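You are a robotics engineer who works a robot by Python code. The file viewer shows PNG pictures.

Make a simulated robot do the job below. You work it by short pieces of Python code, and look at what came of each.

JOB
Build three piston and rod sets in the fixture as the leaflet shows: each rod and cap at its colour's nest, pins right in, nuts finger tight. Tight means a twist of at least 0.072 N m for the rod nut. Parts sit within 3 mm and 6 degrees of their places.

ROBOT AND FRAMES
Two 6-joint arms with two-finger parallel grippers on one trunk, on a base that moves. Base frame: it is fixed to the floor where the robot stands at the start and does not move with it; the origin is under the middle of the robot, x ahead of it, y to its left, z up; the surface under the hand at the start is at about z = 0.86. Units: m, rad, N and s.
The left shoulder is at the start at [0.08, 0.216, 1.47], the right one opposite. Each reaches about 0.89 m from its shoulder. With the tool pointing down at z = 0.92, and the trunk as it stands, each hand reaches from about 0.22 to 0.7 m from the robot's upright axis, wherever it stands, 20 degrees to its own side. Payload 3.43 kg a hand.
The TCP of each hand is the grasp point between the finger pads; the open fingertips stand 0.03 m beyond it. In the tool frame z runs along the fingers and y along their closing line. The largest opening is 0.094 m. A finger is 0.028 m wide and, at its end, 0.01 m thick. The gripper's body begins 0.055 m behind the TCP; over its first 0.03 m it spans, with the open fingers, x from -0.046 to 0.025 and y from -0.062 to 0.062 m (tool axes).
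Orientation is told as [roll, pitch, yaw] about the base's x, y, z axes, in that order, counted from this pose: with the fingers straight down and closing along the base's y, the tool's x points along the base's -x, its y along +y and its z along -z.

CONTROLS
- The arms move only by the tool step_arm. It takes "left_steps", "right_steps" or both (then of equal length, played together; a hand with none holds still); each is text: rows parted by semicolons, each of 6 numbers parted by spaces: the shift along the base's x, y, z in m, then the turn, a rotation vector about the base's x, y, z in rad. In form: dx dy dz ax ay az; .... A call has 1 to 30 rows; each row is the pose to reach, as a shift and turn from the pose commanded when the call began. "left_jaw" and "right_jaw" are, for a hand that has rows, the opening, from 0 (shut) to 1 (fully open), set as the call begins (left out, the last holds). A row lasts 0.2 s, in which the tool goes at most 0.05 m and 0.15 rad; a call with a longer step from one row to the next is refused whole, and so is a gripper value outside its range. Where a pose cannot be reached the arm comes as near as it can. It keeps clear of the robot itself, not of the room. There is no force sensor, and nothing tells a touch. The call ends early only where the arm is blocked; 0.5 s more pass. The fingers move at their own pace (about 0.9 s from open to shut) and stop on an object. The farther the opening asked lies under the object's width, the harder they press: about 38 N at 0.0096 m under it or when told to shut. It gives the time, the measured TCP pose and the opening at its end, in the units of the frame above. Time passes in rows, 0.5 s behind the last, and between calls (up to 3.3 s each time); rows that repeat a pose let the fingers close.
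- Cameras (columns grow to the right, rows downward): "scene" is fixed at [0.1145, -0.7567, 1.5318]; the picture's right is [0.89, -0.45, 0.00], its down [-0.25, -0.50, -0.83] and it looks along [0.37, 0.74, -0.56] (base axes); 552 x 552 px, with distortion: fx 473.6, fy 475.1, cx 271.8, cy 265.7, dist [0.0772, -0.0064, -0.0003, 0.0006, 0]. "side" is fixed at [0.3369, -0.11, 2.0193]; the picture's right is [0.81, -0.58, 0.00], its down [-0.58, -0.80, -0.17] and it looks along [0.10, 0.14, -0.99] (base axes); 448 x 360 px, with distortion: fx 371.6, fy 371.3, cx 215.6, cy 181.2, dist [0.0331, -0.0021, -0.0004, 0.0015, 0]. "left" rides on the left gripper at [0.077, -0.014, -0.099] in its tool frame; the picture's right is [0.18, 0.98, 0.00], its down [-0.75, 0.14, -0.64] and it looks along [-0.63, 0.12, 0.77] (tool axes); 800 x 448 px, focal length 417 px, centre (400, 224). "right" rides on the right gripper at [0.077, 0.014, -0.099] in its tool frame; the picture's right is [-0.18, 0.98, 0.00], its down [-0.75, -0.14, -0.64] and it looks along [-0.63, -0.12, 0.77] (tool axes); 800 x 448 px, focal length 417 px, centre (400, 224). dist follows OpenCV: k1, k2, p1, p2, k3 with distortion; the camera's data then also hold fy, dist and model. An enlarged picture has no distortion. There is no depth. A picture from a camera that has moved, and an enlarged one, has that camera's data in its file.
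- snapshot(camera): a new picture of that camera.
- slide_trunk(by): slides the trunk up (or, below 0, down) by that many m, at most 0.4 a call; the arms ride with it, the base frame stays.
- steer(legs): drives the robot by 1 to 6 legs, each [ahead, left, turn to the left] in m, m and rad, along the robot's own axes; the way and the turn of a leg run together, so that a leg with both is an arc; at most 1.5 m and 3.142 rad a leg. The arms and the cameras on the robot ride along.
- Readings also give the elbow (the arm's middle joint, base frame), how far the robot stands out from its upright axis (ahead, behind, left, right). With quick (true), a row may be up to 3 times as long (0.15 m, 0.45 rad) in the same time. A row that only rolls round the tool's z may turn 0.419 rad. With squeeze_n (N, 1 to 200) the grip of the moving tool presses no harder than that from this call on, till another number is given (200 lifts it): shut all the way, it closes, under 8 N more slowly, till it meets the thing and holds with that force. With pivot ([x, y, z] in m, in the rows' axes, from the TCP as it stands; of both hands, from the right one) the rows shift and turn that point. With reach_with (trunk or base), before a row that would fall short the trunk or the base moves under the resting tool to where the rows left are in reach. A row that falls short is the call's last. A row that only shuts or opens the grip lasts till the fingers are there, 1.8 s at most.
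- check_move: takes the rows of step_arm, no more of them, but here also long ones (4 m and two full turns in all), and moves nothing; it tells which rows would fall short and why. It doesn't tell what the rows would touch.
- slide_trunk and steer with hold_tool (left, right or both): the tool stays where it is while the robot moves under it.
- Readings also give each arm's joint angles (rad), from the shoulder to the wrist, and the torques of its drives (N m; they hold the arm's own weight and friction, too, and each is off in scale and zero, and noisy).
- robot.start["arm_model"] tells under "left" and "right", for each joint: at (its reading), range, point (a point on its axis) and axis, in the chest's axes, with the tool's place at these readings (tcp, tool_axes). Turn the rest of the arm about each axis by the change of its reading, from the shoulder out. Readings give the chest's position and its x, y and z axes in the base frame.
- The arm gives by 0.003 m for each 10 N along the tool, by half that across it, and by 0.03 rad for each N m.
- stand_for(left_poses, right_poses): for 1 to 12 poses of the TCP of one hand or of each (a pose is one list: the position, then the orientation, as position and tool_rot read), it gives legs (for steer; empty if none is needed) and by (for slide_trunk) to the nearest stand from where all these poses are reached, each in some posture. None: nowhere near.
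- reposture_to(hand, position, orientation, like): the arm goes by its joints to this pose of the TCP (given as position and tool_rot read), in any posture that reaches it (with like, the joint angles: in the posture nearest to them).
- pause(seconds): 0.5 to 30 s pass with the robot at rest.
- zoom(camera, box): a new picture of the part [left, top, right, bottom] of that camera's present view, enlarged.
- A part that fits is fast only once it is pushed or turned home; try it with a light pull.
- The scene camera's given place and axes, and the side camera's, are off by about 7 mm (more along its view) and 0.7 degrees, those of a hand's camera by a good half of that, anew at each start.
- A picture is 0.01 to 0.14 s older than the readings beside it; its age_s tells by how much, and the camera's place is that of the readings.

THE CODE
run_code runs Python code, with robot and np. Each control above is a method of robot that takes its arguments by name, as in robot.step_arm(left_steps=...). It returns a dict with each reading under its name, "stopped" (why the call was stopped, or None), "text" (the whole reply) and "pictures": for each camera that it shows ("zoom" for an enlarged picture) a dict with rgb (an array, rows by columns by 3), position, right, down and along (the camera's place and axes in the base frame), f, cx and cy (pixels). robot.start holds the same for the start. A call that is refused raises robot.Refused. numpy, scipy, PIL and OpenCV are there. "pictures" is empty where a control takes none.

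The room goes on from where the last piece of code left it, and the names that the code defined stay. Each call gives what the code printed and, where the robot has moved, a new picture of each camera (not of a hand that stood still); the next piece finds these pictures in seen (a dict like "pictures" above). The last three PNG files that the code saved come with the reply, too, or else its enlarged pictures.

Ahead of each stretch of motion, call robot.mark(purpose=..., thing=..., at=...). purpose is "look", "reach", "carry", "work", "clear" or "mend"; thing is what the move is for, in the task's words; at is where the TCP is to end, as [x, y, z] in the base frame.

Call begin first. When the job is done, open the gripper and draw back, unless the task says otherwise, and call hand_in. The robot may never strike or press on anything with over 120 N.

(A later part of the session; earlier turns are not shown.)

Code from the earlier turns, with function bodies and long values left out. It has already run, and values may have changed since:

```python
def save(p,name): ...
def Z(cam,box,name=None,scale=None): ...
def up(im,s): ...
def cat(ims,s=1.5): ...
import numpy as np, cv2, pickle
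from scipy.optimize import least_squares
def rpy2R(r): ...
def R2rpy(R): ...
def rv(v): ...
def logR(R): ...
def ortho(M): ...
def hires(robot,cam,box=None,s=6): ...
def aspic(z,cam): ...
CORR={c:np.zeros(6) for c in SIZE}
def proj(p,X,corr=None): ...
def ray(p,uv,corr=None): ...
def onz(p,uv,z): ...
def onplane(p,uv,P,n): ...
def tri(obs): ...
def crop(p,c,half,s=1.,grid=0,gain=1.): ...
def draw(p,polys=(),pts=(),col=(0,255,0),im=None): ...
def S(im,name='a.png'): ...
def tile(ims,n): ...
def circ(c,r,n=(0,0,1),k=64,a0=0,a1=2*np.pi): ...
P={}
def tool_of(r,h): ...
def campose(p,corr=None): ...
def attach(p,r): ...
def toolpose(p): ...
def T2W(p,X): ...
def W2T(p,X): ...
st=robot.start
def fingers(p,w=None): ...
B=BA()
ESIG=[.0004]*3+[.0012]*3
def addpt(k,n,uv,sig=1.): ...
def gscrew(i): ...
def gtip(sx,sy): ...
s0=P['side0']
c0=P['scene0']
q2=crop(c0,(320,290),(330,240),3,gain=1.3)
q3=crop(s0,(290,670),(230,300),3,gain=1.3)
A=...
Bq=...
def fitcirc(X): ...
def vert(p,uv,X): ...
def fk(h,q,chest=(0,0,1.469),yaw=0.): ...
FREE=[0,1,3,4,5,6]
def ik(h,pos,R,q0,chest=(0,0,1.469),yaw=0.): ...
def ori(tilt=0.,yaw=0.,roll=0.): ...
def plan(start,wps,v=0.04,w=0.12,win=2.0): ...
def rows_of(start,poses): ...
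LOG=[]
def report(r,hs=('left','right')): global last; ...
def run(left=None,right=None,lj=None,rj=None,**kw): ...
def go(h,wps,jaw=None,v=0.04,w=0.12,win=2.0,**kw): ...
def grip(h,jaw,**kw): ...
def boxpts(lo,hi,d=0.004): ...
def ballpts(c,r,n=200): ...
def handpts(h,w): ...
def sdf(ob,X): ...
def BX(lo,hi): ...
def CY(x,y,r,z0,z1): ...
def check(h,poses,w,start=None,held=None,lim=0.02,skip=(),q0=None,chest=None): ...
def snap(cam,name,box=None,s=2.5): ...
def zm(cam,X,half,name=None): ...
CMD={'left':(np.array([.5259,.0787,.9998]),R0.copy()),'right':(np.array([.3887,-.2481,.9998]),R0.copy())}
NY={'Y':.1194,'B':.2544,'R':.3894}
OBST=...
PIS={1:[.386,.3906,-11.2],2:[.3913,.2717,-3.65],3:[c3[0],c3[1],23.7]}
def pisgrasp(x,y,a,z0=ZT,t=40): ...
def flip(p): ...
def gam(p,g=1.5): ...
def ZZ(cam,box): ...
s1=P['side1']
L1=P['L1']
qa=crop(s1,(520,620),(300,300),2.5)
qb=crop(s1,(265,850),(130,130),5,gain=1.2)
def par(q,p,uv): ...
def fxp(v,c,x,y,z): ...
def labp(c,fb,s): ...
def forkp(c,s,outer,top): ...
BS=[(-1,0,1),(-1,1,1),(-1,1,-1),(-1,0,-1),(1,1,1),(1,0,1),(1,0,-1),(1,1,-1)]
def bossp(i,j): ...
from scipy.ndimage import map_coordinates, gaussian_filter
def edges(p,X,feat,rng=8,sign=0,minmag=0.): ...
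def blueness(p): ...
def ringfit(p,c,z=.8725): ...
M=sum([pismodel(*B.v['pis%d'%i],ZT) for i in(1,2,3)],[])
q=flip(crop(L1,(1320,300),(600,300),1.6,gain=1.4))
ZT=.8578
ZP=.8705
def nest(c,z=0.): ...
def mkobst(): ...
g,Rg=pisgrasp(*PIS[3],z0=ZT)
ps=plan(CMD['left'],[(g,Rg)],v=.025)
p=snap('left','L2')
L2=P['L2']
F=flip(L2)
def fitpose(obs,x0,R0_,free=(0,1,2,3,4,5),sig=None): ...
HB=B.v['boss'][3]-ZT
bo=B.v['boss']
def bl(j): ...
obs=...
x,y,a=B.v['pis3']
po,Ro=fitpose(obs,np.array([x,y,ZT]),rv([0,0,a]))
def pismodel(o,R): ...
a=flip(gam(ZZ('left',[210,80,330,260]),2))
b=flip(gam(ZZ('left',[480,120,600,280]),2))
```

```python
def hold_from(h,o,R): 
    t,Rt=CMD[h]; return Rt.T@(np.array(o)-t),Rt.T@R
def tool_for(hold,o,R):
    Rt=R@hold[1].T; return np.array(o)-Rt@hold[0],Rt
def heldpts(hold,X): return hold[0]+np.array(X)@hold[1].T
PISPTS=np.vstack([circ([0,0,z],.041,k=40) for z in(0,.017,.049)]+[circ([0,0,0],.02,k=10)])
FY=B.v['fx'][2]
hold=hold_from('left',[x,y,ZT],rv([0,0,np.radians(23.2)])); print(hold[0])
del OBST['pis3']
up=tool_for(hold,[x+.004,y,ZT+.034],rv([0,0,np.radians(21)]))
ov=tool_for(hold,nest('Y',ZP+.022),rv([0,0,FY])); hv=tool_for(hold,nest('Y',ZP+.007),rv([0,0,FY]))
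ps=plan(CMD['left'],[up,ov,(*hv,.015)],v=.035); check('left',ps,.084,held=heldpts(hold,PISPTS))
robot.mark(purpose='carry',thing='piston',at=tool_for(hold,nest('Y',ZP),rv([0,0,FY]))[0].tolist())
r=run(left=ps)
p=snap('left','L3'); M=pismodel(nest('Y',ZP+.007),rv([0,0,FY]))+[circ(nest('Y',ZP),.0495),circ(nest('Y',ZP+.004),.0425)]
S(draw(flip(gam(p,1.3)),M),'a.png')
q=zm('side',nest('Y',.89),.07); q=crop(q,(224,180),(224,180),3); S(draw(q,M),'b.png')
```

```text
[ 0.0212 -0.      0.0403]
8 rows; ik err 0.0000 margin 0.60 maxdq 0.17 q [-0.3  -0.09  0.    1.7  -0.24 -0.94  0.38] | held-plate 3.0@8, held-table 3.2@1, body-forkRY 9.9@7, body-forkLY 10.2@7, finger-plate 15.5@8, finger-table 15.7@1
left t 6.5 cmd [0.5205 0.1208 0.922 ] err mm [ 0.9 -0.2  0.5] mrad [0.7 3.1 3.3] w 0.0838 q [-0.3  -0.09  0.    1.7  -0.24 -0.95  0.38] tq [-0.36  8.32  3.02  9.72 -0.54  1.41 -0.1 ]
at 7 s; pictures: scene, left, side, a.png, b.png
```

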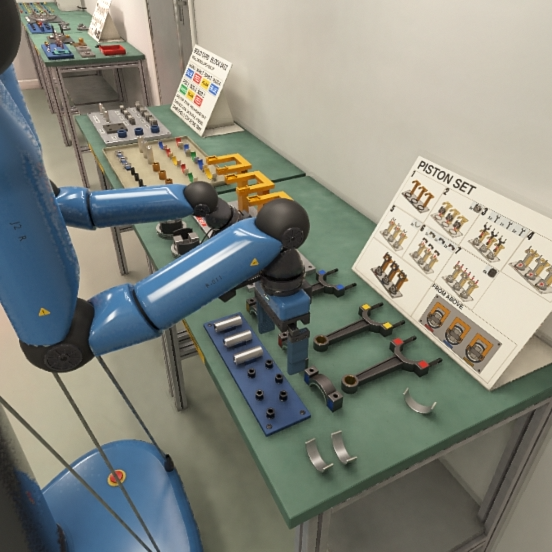

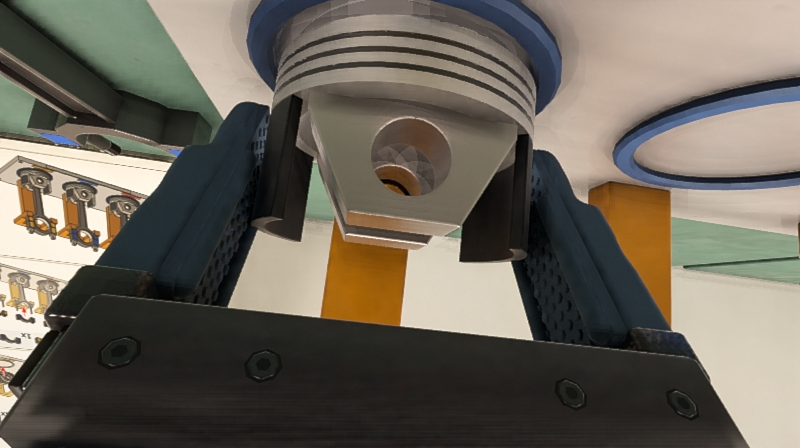

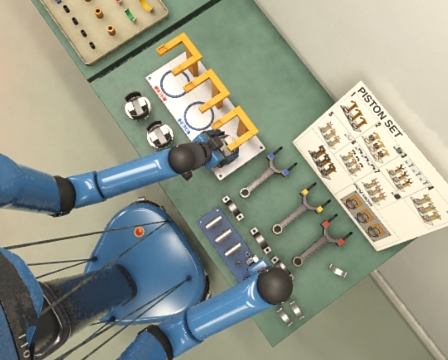

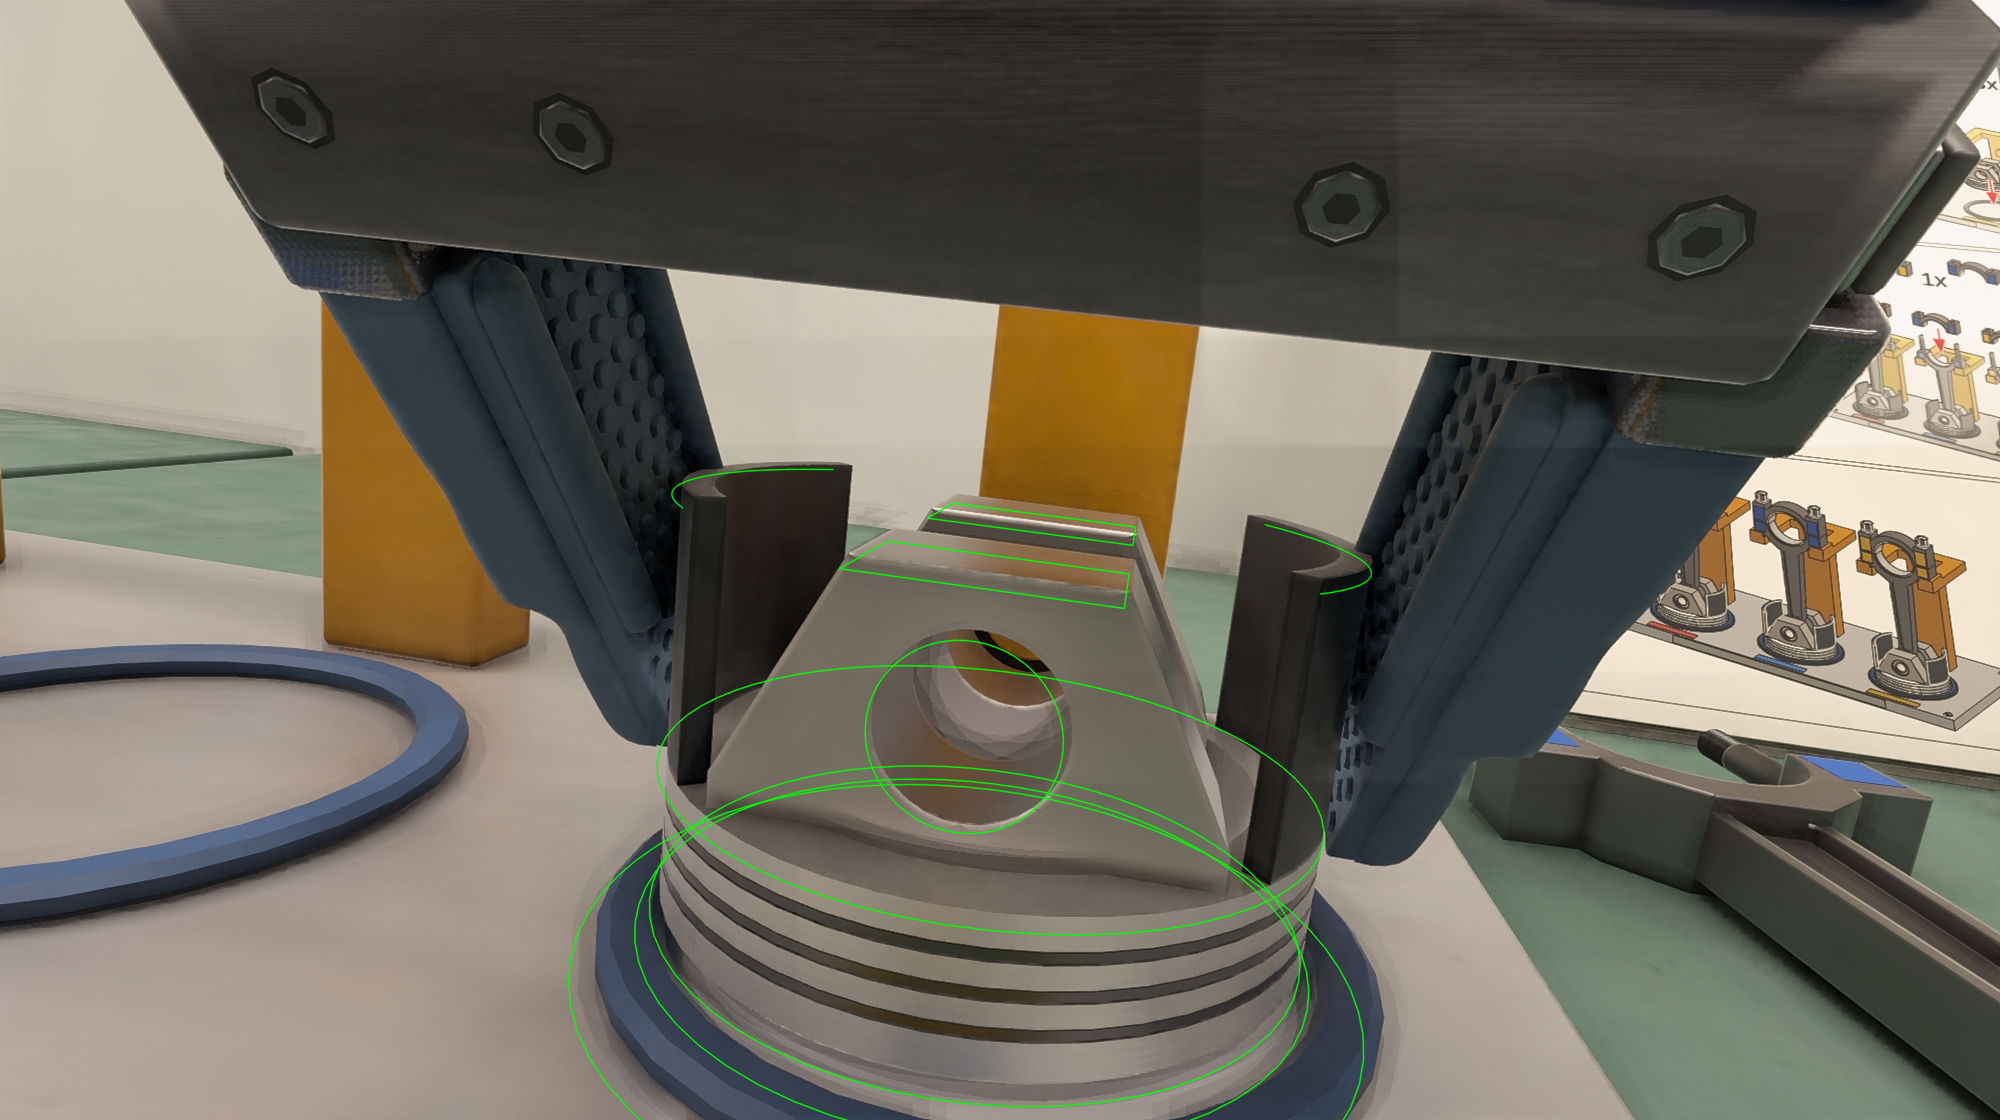

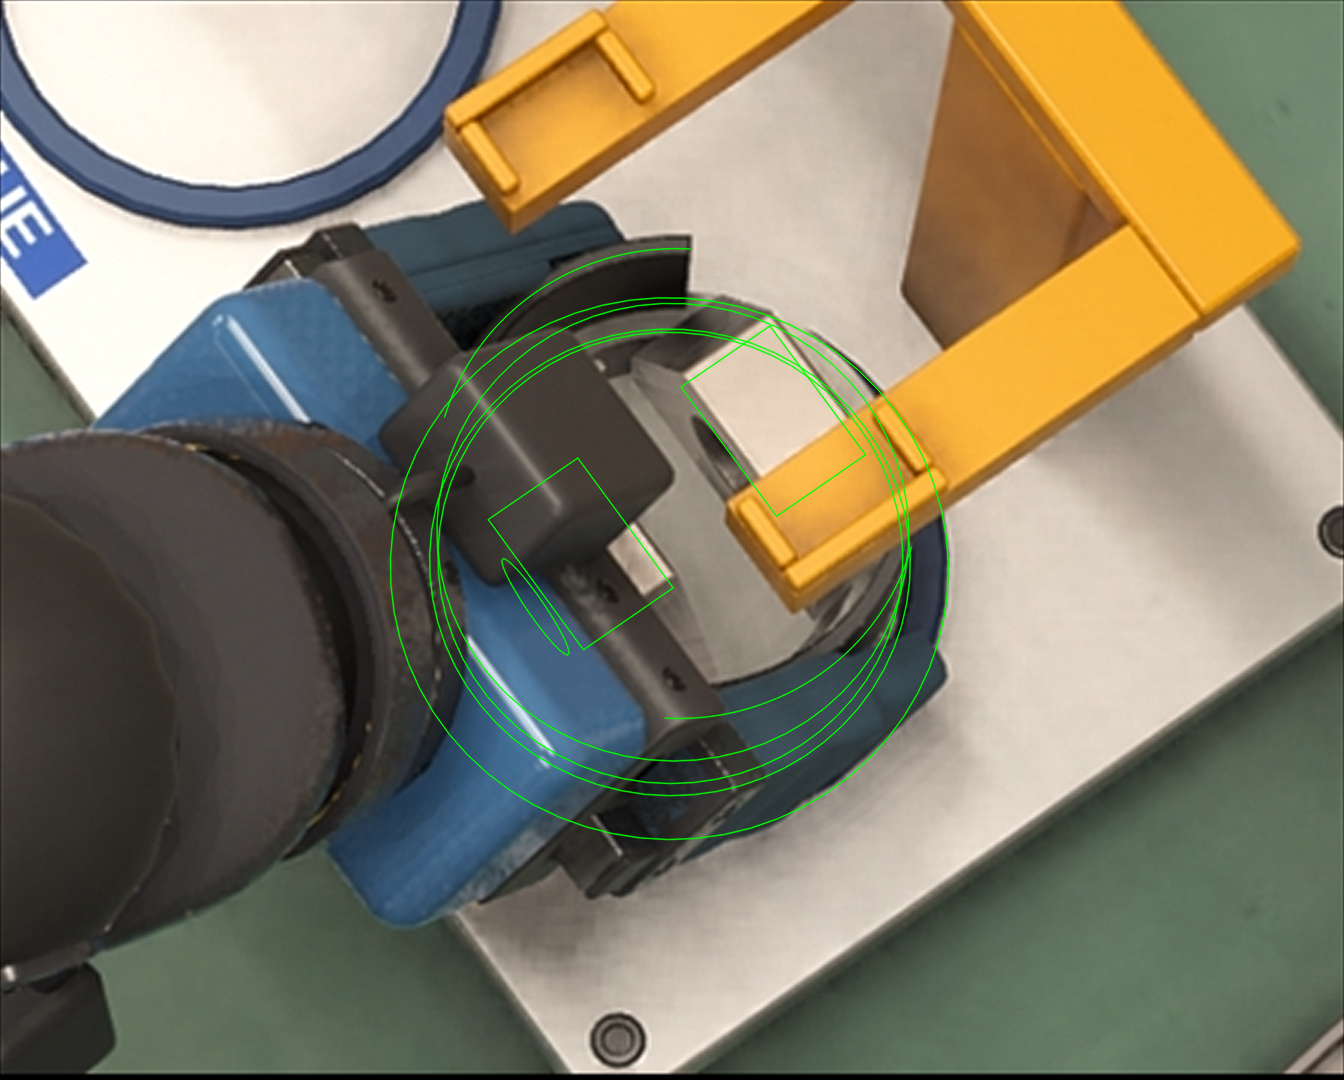

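```python
L3=P['L3'];F3=flip(L3); qs=q
def skirt(sx,sy): return [sx*.0254,sy*.0321,.0492]
obs=[(qs,bl(4),(685,380)),(qs,bl(5),(768,314)),(qs,bl(2),(669,577)),(qs,skirt(1,1),(692,235))]
for dz in(.006,.007,.009):
    po,Ro=fitpose(obs,nest('Y',ZP+dz),rv([0,0,FY]),free=(0,1,5)); print(dz,(po-nest('Y'))*1000,np.degrees(logR(Ro)))
print(proj(qs,B.v['sFR']),'seen (618,1040)',proj(qs,forkp('Y',-1,1,0)(B.v)),'seen 794,612')
qq=crop(qs,(700,450),(260,260),2.5); S(draw(qq,pismodel(po,Ro)),'a.png')
M=[circ(nest(c,ZP+z),r) for c in'YB' for z,r in((0,.0495),(.004,.0415))]+[[fxp(B.v,c,.063,s*.0175,z) for s,z in((1,1),(1,ZP),(-1,ZP),(-1,1))] for c in'YB']
S(draw(gam(F3,1.3),M,[B.v['mBL'],B.v['mBR']]),'b.png')
F2=flip(L2);S(draw(gam(F2,1.3),M+pismodel(np.r_[B.v['pis2'][:2],ZT],rv([0,0,B.v['pis2'][2]])),[B.v['mBL'],B.v['sFR'],B.v['sBR']]),'c.png')
```

```text
res px [-3.7 -4.3  3.   1.9  1.5 -1.  -0.7  3.3]
0.006 [  1.1844   1.9755 876.5   ] [ 0.      0.     -0.7259]
res px [-3.8 -4.3  3.   1.9  1.4 -0.8 -0.7  3.2]
0.007 [  0.9901   1.7547 877.5   ] [ 0.      0.     -0.7256]
res px [-3.8 -4.3  3.2  1.8  1.4 -0.4 -0.7  2.9]
0.009 [  0.6017   1.3131 879.5   ] [ 0.     0.    -0.725]
[ 616.3145 1040.6515] seen (618,1040) [793.1613 613.7779] seen 794,612
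at 7 s; pictures: a.png, b.png, c.png
```

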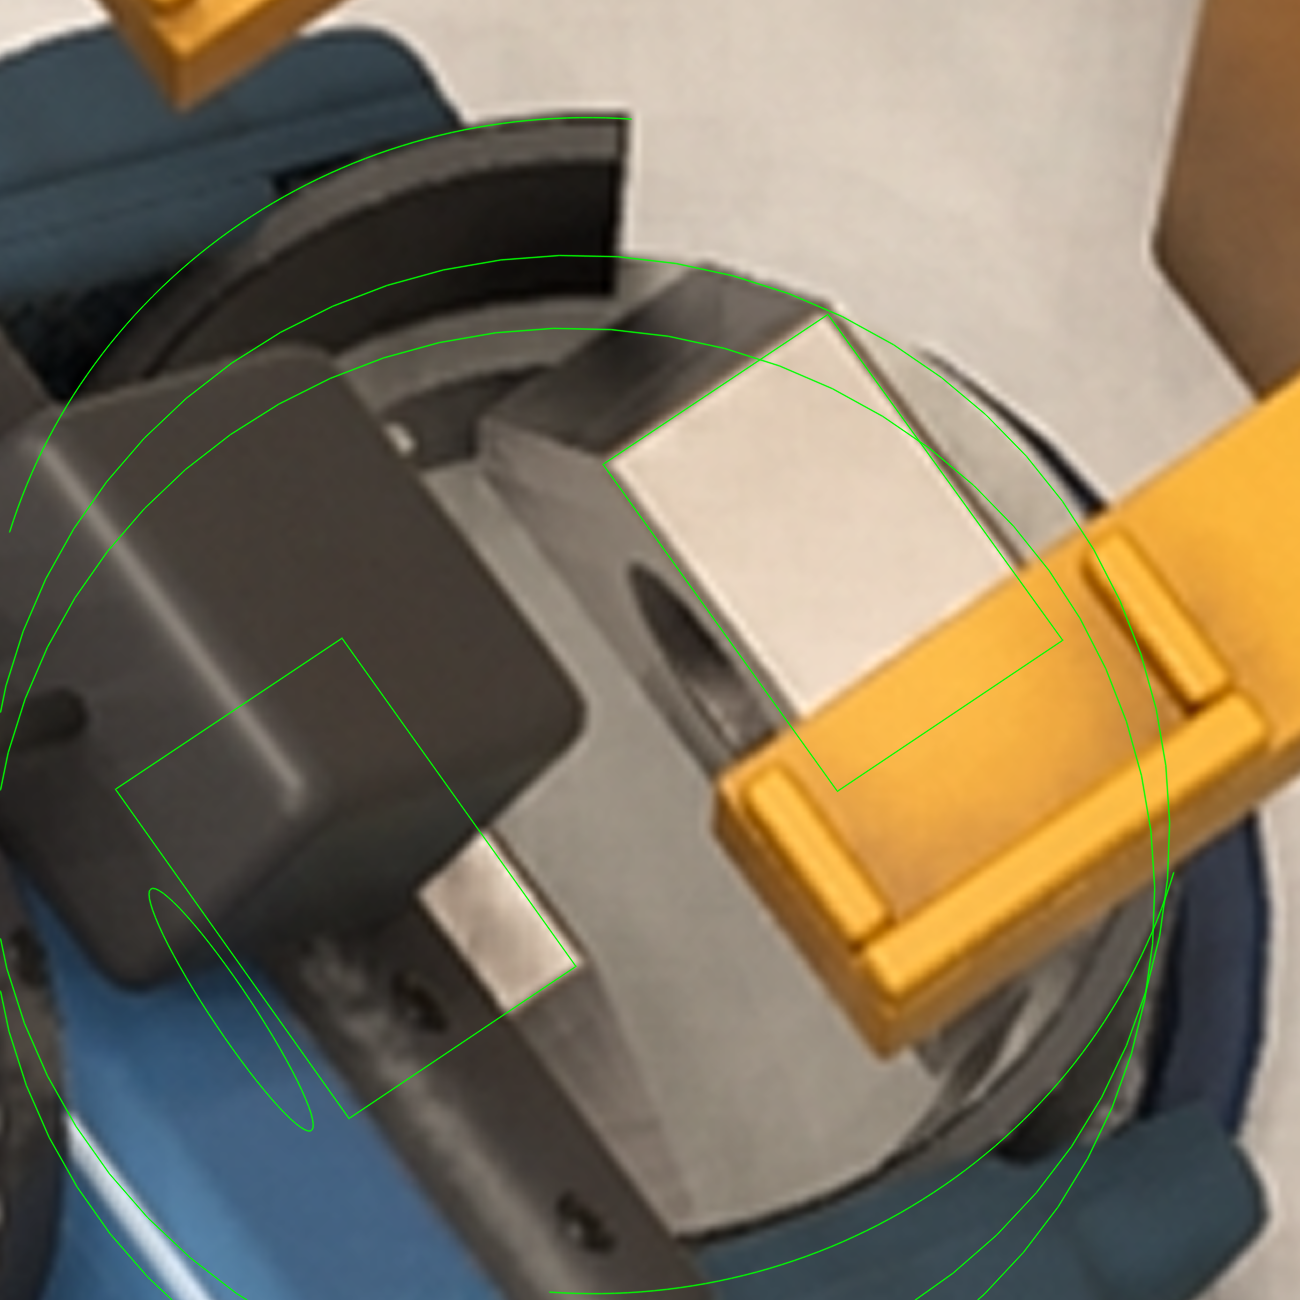

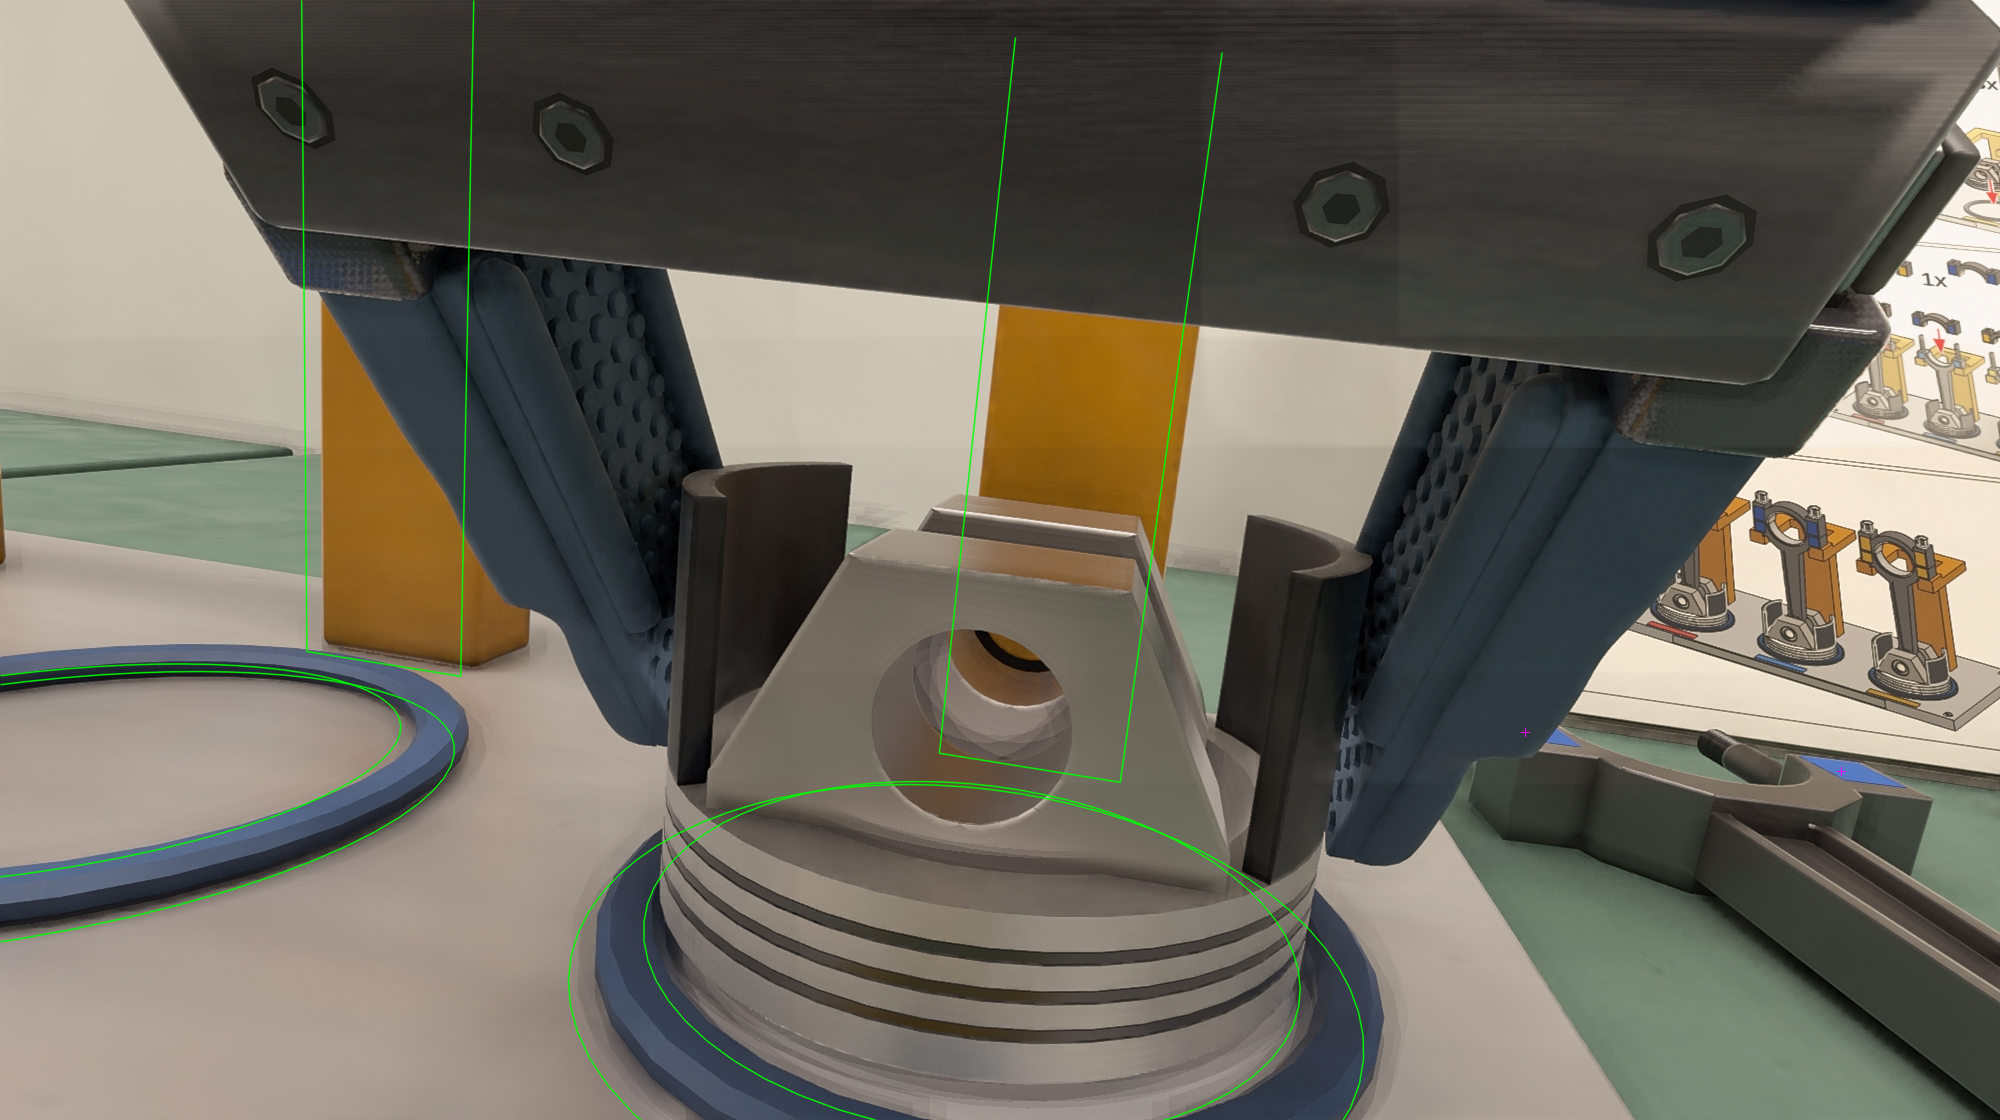

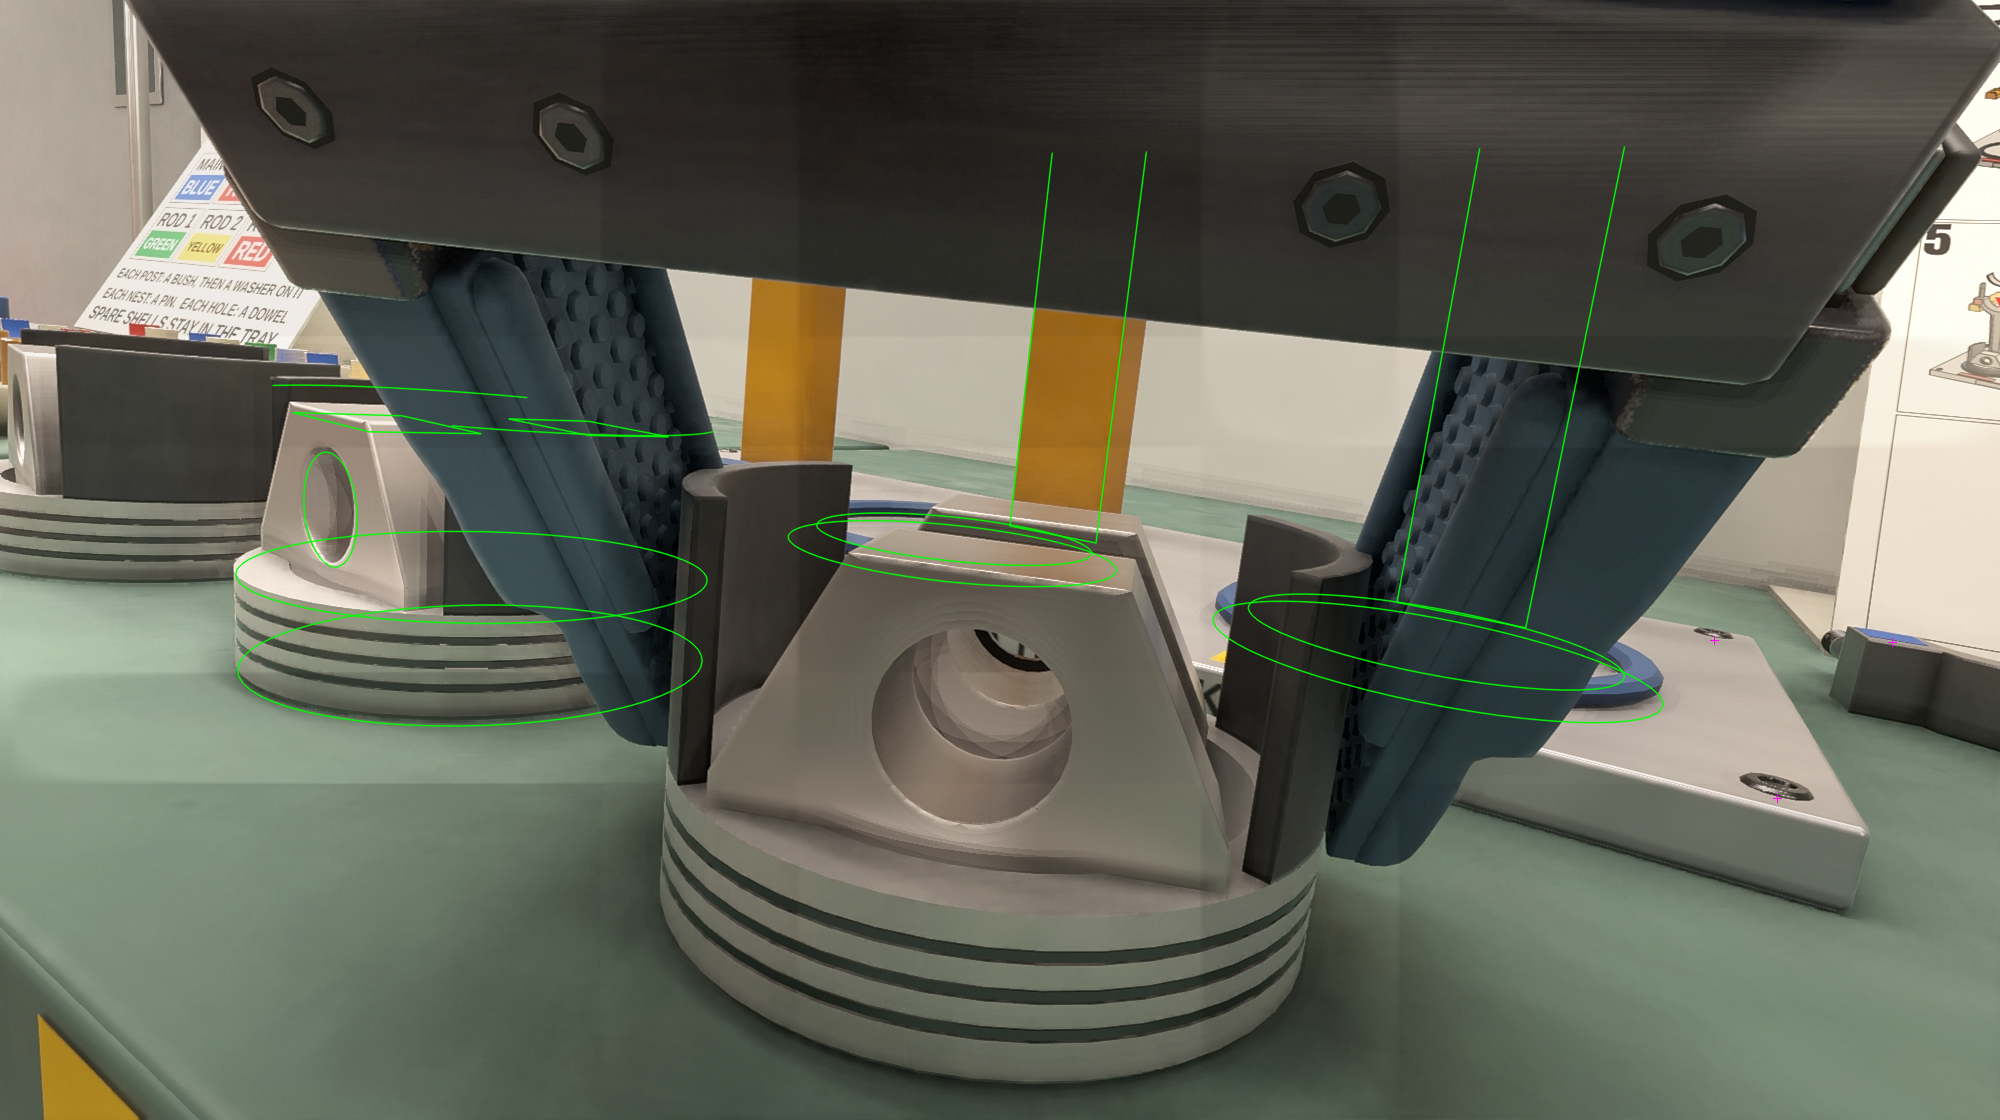

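```python
lib4=r'''
def jac(h,q,chest=(0,0,1.469)):
    p,Q,_=fk(h,q,chest); J=[]
    for i in FREE:
        qq=np.array(q,float);qq[i]+=1e-5;p2,Q2,_=fk(h,qq,chest);J.append(np.r_[p2-p,logR(Q2@Q.T)]/1e-5)
    return np.array(J).T
def attach(p,r):
    h=p['cam']
    if h in('left','right'):
        p['tcp'],p['Rt']=tool_of(r,h); p['w']=r[h+'_width']; p['q']=np.array(r[h+'_joint angles']); p['J']=jac(h,p['q']); p['cmd']=CMD[h]
        if 'dq_'+h in B.v: p['err']=p['J']@B.v['dq_'+h]
    return p
def solve(s,P,verbose=True,only=None,show=None):
    keys=[k for k in s.v if only is None or k in only]; idx=np.cumsum([0]+[len(s.v[k]) for k in keys])
    bypic={}
    for o in s.obs: bypic.setdefault(o[0],[]).append(o)
    def setx(x):
        for k,a,b in zip(keys,idx[:-1],idx[1:]): s.v[k]=x[a:b].copy()
        for c in CORR: CORR[c]=s.v['cam_'+c]
        for k in P:
            if 'err_'+k in s.v: P[k]['err']=s.v['err_'+k]+P[k]['J']@s.v['dq_'+P[k]['cam']]
    def res(x,rep=False):
        setx(x); r=[]
        for k,os_ in bypic.items():
            p=P[k]
            X=np.array([ (s.v[o[1]] if isinstance(o[1],str) else o[1](s.v,p)) for o in os_])
            d=proj(p,X)-np.array([o[2] for o in os_]); sg=np.array([o[3] for o in os_])
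            r.append((d/sg[:,None]).ravel())
            if rep and (show is None or k in show):
                e=np.linalg.norm(d,axis=1)
                print(k,'n',len(e),'rms %.2f'%np.sqrt((e**2).mean()),[(o[4],dd.round(1).tolist()) for o,dd,ee in zip(os_,d,e) if ee>2.5*o[3]], *(((1000*s.v['err_'+k]).round(1),'total',(1000*p['err']).round(1)) if 'err_'+k in s.v else ()))
        for k,fn,uv,N,sg,nm in s.edg:
            d=((proj(P[k],fn(s.v,P[k]))-uv)*N).sum(1); r.append(d/sg)
            if rep and (show is None or k in show): print('  edge',k,nm,len(d),'mean %.1f rms %.1f'%(d.mean(),np.sqrt((d**2).mean())))
        for n,(m,sg) in s.prior.items(): r.append((s.v[n]-m)/sg)
        for c in s.cons: r.append(np.atleast_1d(c(s.v)))
        return np.concatenate(r)
    x0=np.concatenate([s.v[k] for k in keys])
    o=least_squares(res,x0,x_scale=1e-3,loss='soft_l1',f_scale=2.,max_nfev=15)
    res(o.x,verbose)
    sd=np.sqrt(np.diag(np.linalg.pinv(o.jac.T@o.jac)))
    s.sd.update({k:sd[a:b] for k,a,b in zip(keys,idx[:-1],idx[1:])})
    if verbose and only is None:
        for c in CORR: print(c,(1000*CORR[c]).round(1),(1000*s.sd['cam_'+c]).round(1))
        for h in('left','right'): print('dq',h,(1000*s.v['dq_'+h]).round(1),(1000*s.sd['dq_'+h]).round(1))
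'''
open('lib4.py','w').write(lib4); exec(lib4)
B.edg=[]
for h in('left','right'): B.var('dq_'+h,np.zeros(6),[.004]*6)
for k,q in dict(left0=st['left_joint angles'],right0=st['right_joint angles'],L1=LOG[0][5],L2=LOG[2][5],L3=LOG[3][5]).items(): P[k]['q']=np.array(q);P[k]['J']=jac(P[k]['cam'],q)
for k in('L2','L3'): B.var('err_'+k,np.zeros(6),ESIG)
ESIG=[.0006]*3+[.0015]*3
for k in('left0','right0','L1','L2','L3'): B.prior['err_'+k]=(np.zeros(6),np.array(ESIG))
def unf(uv,W=2000,H=1120): return (W-uv[0],H-uv[1])
for n,uv in dict(sFR=(1777,786),sBR=(1714,633),mBL=(1893,637)).items(): addpt('L2',n,unf(uv),1.5)
B.see('L2',bossp(2,3),unf((365,421)),2,'b23');B.see('L2',bossp(2,0),unf((290,403)),2,'b20')
addpt('L3','mBR',unf((1851,773)),1.5)
B.var('post',[.063,.0175,.8705])
def postp(c,s): return lambda v,p=None:fxp(v,c,v['post'][0],s*v['post'][1],v['post'][2])
for k,c,s_,uv in[('L3','B',-1,unf((476,668))),('L3','B',1,unf((324,643))),('left0','Y',-1,(1037,440)),('left0','Y',1,(1172,459)),('L1','B',-1,(920,440)),('L1','B',1,(995,459)),('L1','R',-1,(1183,511)),('scene1','R',-1,(861/3,1240/3)),('scene1','R',1,(773/3,1153/3)),('side1','B',-1,par(qa,s1,(698,457))),('side1','Y',1,par(qa,s1,(973,826)))]:
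    B.see(k,postp(c,s_),uv,2.5 if k[0] in'Ll' else 1.,'post'+c)
def postline(c,s,zs): return lambda v,p:np.array([fxp(v,c,v['post'][0],s*v['post'][1],z) for z in zs])
def lineobs(k,fn,a,b,sig=1.5,name=''):
    "the points of fn lie on the picture line through pixels a and b"
    a,b=np.array(a,float),np.array(b,float); t=(b-a)/np.linalg.norm(b-a); B.edg.append((k,fn,a[None],np.array([[-t[1],t[0]]]),sig,name))
lineobs('L3',postline('Y',1,[.915,.95]),unf((1000,306)),unf((980,495)),2,'postYL');lineobs('L3',postline('Y',-1,[.915,.95]),unf((1199,325)),unf((1166,570)),2,'postYR')
lineobs('L2',postline('B',1,[.88,.93]),unf((1033,310)),unf((1013,498)),2,'postBL')
# ring rim of yellow in L3: extreme points of the outer wall
B.var('ringc',[.0004],[.0003]); B.v['ring']=np.array([.0415,.0495,.874]); B.prior['ring']=(np.array([.0415,.0495,.874]),np.array([.0005,.0005,.001]))
def ringpts(c,r,z,angs): return lambda v,p:np.array([fxp(v,c,v['ringc'][0]+v['ring'][r]*np.cos(a),v['ring'][r]*np.sin(a),v['post'][2]+z) for a in np.radians(angs)])
# held piston
B.var('hold3',np.r_[hold[0],0,0,0],[.003]*3+[.01]*3); HR=hold[1].copy()
def heldp(name,HR,X,k): return lambda v,p=None:T2W(P[k],v[name][:3]+rv(v[name][3:])@HR@np.array(X(v) if callable(X) else X))
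def blv(j): 
    sx,inn,sy=BS[j]; return lambda v:[sx*v['boss'][inn],sy*v['boss'][2],v['boss'][3]-ZT]
FB=[(847,555),(891,528),(1135,560),(1134,594),(934,507),(957,493),(1143,517),(1141,535)]
for j,uv in enumerate(FB):
    B.see('L3',heldp('hold3',HR,blv(j),'L3'),unf(uv),2.5,'h%d'%j)
    if j in(0,3): B.see('L2',bossp(3,j),unf(uv),5,'b3%d'%j)
B.var('sk',[.0254,.0321,.0492,.0235,.0297])
def sko(sx,sy): return lambda v:[sx*v['sk'][0],sy*v['sk'][1],v['sk'][2]]
def ski(sx,sy): return lambda v:[sx*v['sk'][3],sy*v['sk'][4],v['sk'][2]]
def pisp(i,X): return lambda v,p=None:np.r_[v['pis%d'%i][:2],ZT]+rv([0,0,v['pis%d'%i][2]])@np.array(X(v))
for (sx,sy),uv in{(1,1):(508,258),(-1,1):(234,678),(1,-1):(1036,582),(-1,-1):(767,1000)}.items(): B.see('side1',pisp(3,sko(sx,sy)),par(qb,s1,uv),1.,'sko')
for (sx,sy),uv in{(1,1):(516,284),(-1,1):(262,673),(1,-1):(1008,584),(-1,-1):(755,975)}.items(): B.see('side1',pisp(3,ski(sx,sy)),par(qb,s1,uv),1.,'ski')
for j,(sx,sy) in enumerate([(-1,1),(1,1),(-1,-1),(1,-1)]): B.see('side0',pisp(1,sko(sx,sy)),par(q3,s0,A[8+j]),1.,'sko');B.see('scene0',pisp(1,sko(sx,sy)),par(q2,c0,Bq[8+j]),1.,'sko')
qL1=flip(crop(L1,(1320,300),(600,300),1.6))
for (sx,sy),uv in{(1,1):(1272,401),(1,-1):(1754,480),(-1,1):(1141,575),(-1,-1):(1757,689)}.items(): B.see('L1',pisp(3,ski(sx,sy)),par(qL1,L1,uv),2.,'ski%d%d'%(sx,sy))
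for (sx,sy),uv in{(1,1):(852,465),(1,-1):(1248,515),(-1,1):(727,495),(-1,-1):(1291,572)}.items(): B.see('L3',heldp('hold3',HR,ski(sx,sy),'L3'),unf(uv),2.5,'ski%d%d'%(sx,sy))
P['side3']=qs
for X,uv in[(blv(4),(685,381)),(blv(5),(769,314)),(blv(2),(669,576)),(sko(1,1),(692,235))]: B.see('side3',heldp('hold3',HR,X,'L3'),uv,3.,'held')
solve(B,P)
def heldpose(name,HR,k): 
    t,R=toolpose(P[k]); v=B.v[name]; return t+R@v[:3],R@rv(v[3:])@HR
o,R=heldpose('hold3',HR,'L3'); print('piston vs nest',(o-nest('Y',ZP))*1000,np.degrees(logR(R)),np.degrees(B.v['fx'][2]))
for k in('fx','post','fork','boss','sk','hold3','pis1','pis2','pis3','z_l'): print(k,B.v[k],(1000*B.sd[k]).round(1))
M=[circ(nest(c,B.v['post'][2]+z),r) for c in'YB' for z,r in((0,.0495),(.004,.0415))]+pismodel(o,R)
S(draw(gam(flip(L3),1.3),M),'a.png')
```

```text
side0 n 50 rms 0.94 [('hBR', [-1.9, 3.1]), ('lr2', [0.3, -2.5])]
scene0 n 50 rms 0.76 []
right0 n 19 rms 1.05 [] [-0.2 -0.1 -0.1  0.  -0.2 -0. ] total [-1.2 -0.5 -0.8 -0.1  1.8 -1.9]
left0 n 22 rms 1.34 [] [-0.3 -0.2  0.2 -0.2 -0.   0.8] total [ 0.7  0.8 -0.6 -0.5 -1.5  1.4]
L1 n 33 rms 1.55 [('labB11', [-5.4, -0.2])] [ 0.4 -0.2  0.9  1.1 -0.1 -2.3] total [ 1.  -0.   0.   2.1 -0.2 -3.7]
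side1 n 30 rms 0.61 []
scene1 n 12 rms 0.60 []
L2 n 7 rms 1.80 [] [ 0.4 -0.4 -0.9  0.   0.6 -0. ] total [ 0.9  0.  -1.8  0.9  0.6 -1.4]
L3 n 15 rms 2.12 [] [-0.3  1.1 -0.  -0.8 -0.   0.8] total [ 0.3  2.  -0.7  0.3 -1.4  0.9]
side3 n 4 rms 4.66 [('held', [-4.9, -6.3])]
  edge L3 postYL 2 mean -0.1 rms 0.2
  edge L3 postYR 2 mean 1.9 rms 2.0
  edge L2 postBL 2 mean 0.0 rms 0.4
scene [ 1.9  0.   4.1 -2.3 -0.2 -1.2] [2.3 1.6 2.8 1.3 2.2 2. ]
side [-6.   0.7  0.9  2.9  3.4 -6.2] [2.4 2.3 2.8 1.9 2.1 2.5]
left [ 1.9 -4.8  4.7 -5.3  0.7  5.5] [0.3 0.4 0.9 2.  1.8 1.1]
right [-4.8  2.9  5.6  1.2 -1.7 -1.4] [0.3 0.5 0.9 2.9 2.  1.1]
dq left [ 2.6  0.6 -3.2 -0.2  4.1 -2.1] [2.6 2.3 2.8 1.5 2.4 2.4]
dq right [ 1.4 -2.4  0.1 -0.4  0.3  0.3] [3.1 2.8 3.1 2.7 3.5 3.1]
piston vs nest [1.0451 1.768  7.7445] [ 0.057  -0.0301  0.0438] -0.001712611986952928
fx [ 0.5299  0.2564 -0.      0.1357] [1.4 1.3 2.6 0.4]
post [0.0636 0.0176 0.8716] [0.5 0.2 1.2]
fork [-0.014   0.0283  0.0465  1.019   1.0306] [0.3 0.2 0.2 1.1 1.1]
boss [0.0294 0.0108 0.014  0.9038] [0.1 0.1 0.1 1.1]
sk [0.0257 0.0322 0.0492 0.0237 0.0294] [0.2 0.2 1.1 0.2 0.1]
hold3 [ 0.0205 -0.0003  0.0396  0.0034 -0.0023  0.004 ] [1.  0.3 0.8 4.3 4.2 4. ]
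pis1 [ 0.3858  0.3934 -0.1946] [1.5 1.4 4.5]
pis2 [ 0.391   0.2741 -0.0602] [1.4 1.2 5.6]
pis3 [0.3807 0.1486 0.4024] [1.3 1.  3.8]
z_l [0.8711] [1.1]
at 7 s; pictures: a.png
```

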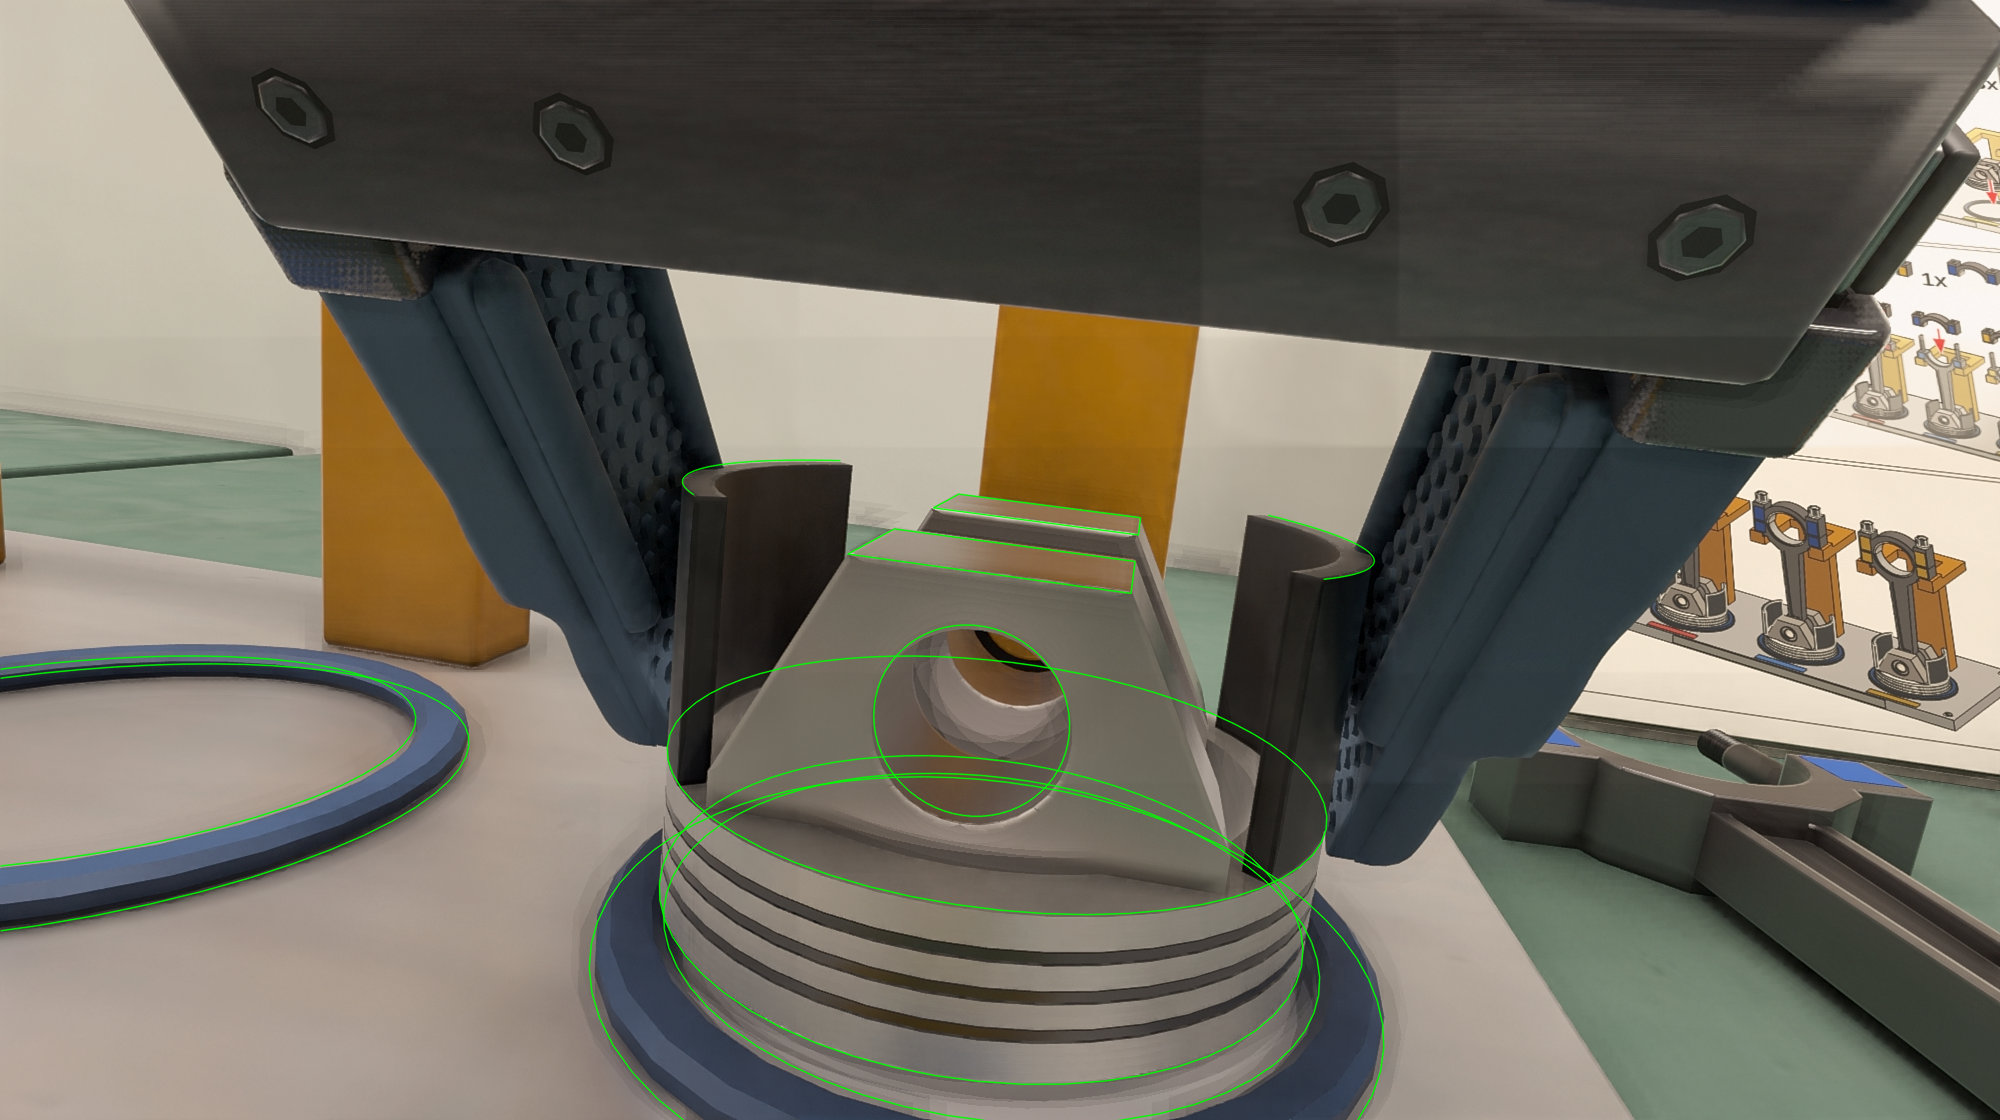

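```python
ZP=.8712
p0,Rh=CMD['left']; d=np.array([-.001,-.0018,0])
ps=[(p0+d+[0,0,-.002],Rh),(p0+d+[0,0,-.0045],Rh),(p0+d+[0,0,-.007],Rh),(p0+d+[0,0,-.0083],Rh)]
robot.mark(purpose='carry',thing='piston',at=ps[-1][0].tolist())
r=run(left=ps)
p=snap('left','L4',s=1.5); 
def relfit(p,o,R): pass
M=[circ(nest(c,ZP+z),r_) for c in'YB' for z,r_ in((0,.0495),(.003,.0415))]+pismodel(nest('Y',ZP),np.eye(3))
p['err']=P['L3']['err'].copy()
S(draw(gam(flip(p),1.3),M),'a.png')
```

```text
left t 7.6 cmd [0.5195 0.119  0.9137] err mm [ 0.8 -0.6  3.2] mrad [3.8 0.2 5.9] w 0.0838 q [-0.31 -0.09  0.    1.68 -0.26 -0.93  0.4 ] tq [-1.27  4.91  2.97  6.11 -0.32  0.48  0.03]
at 8 s; pictures: scene, left, side, a.png
```

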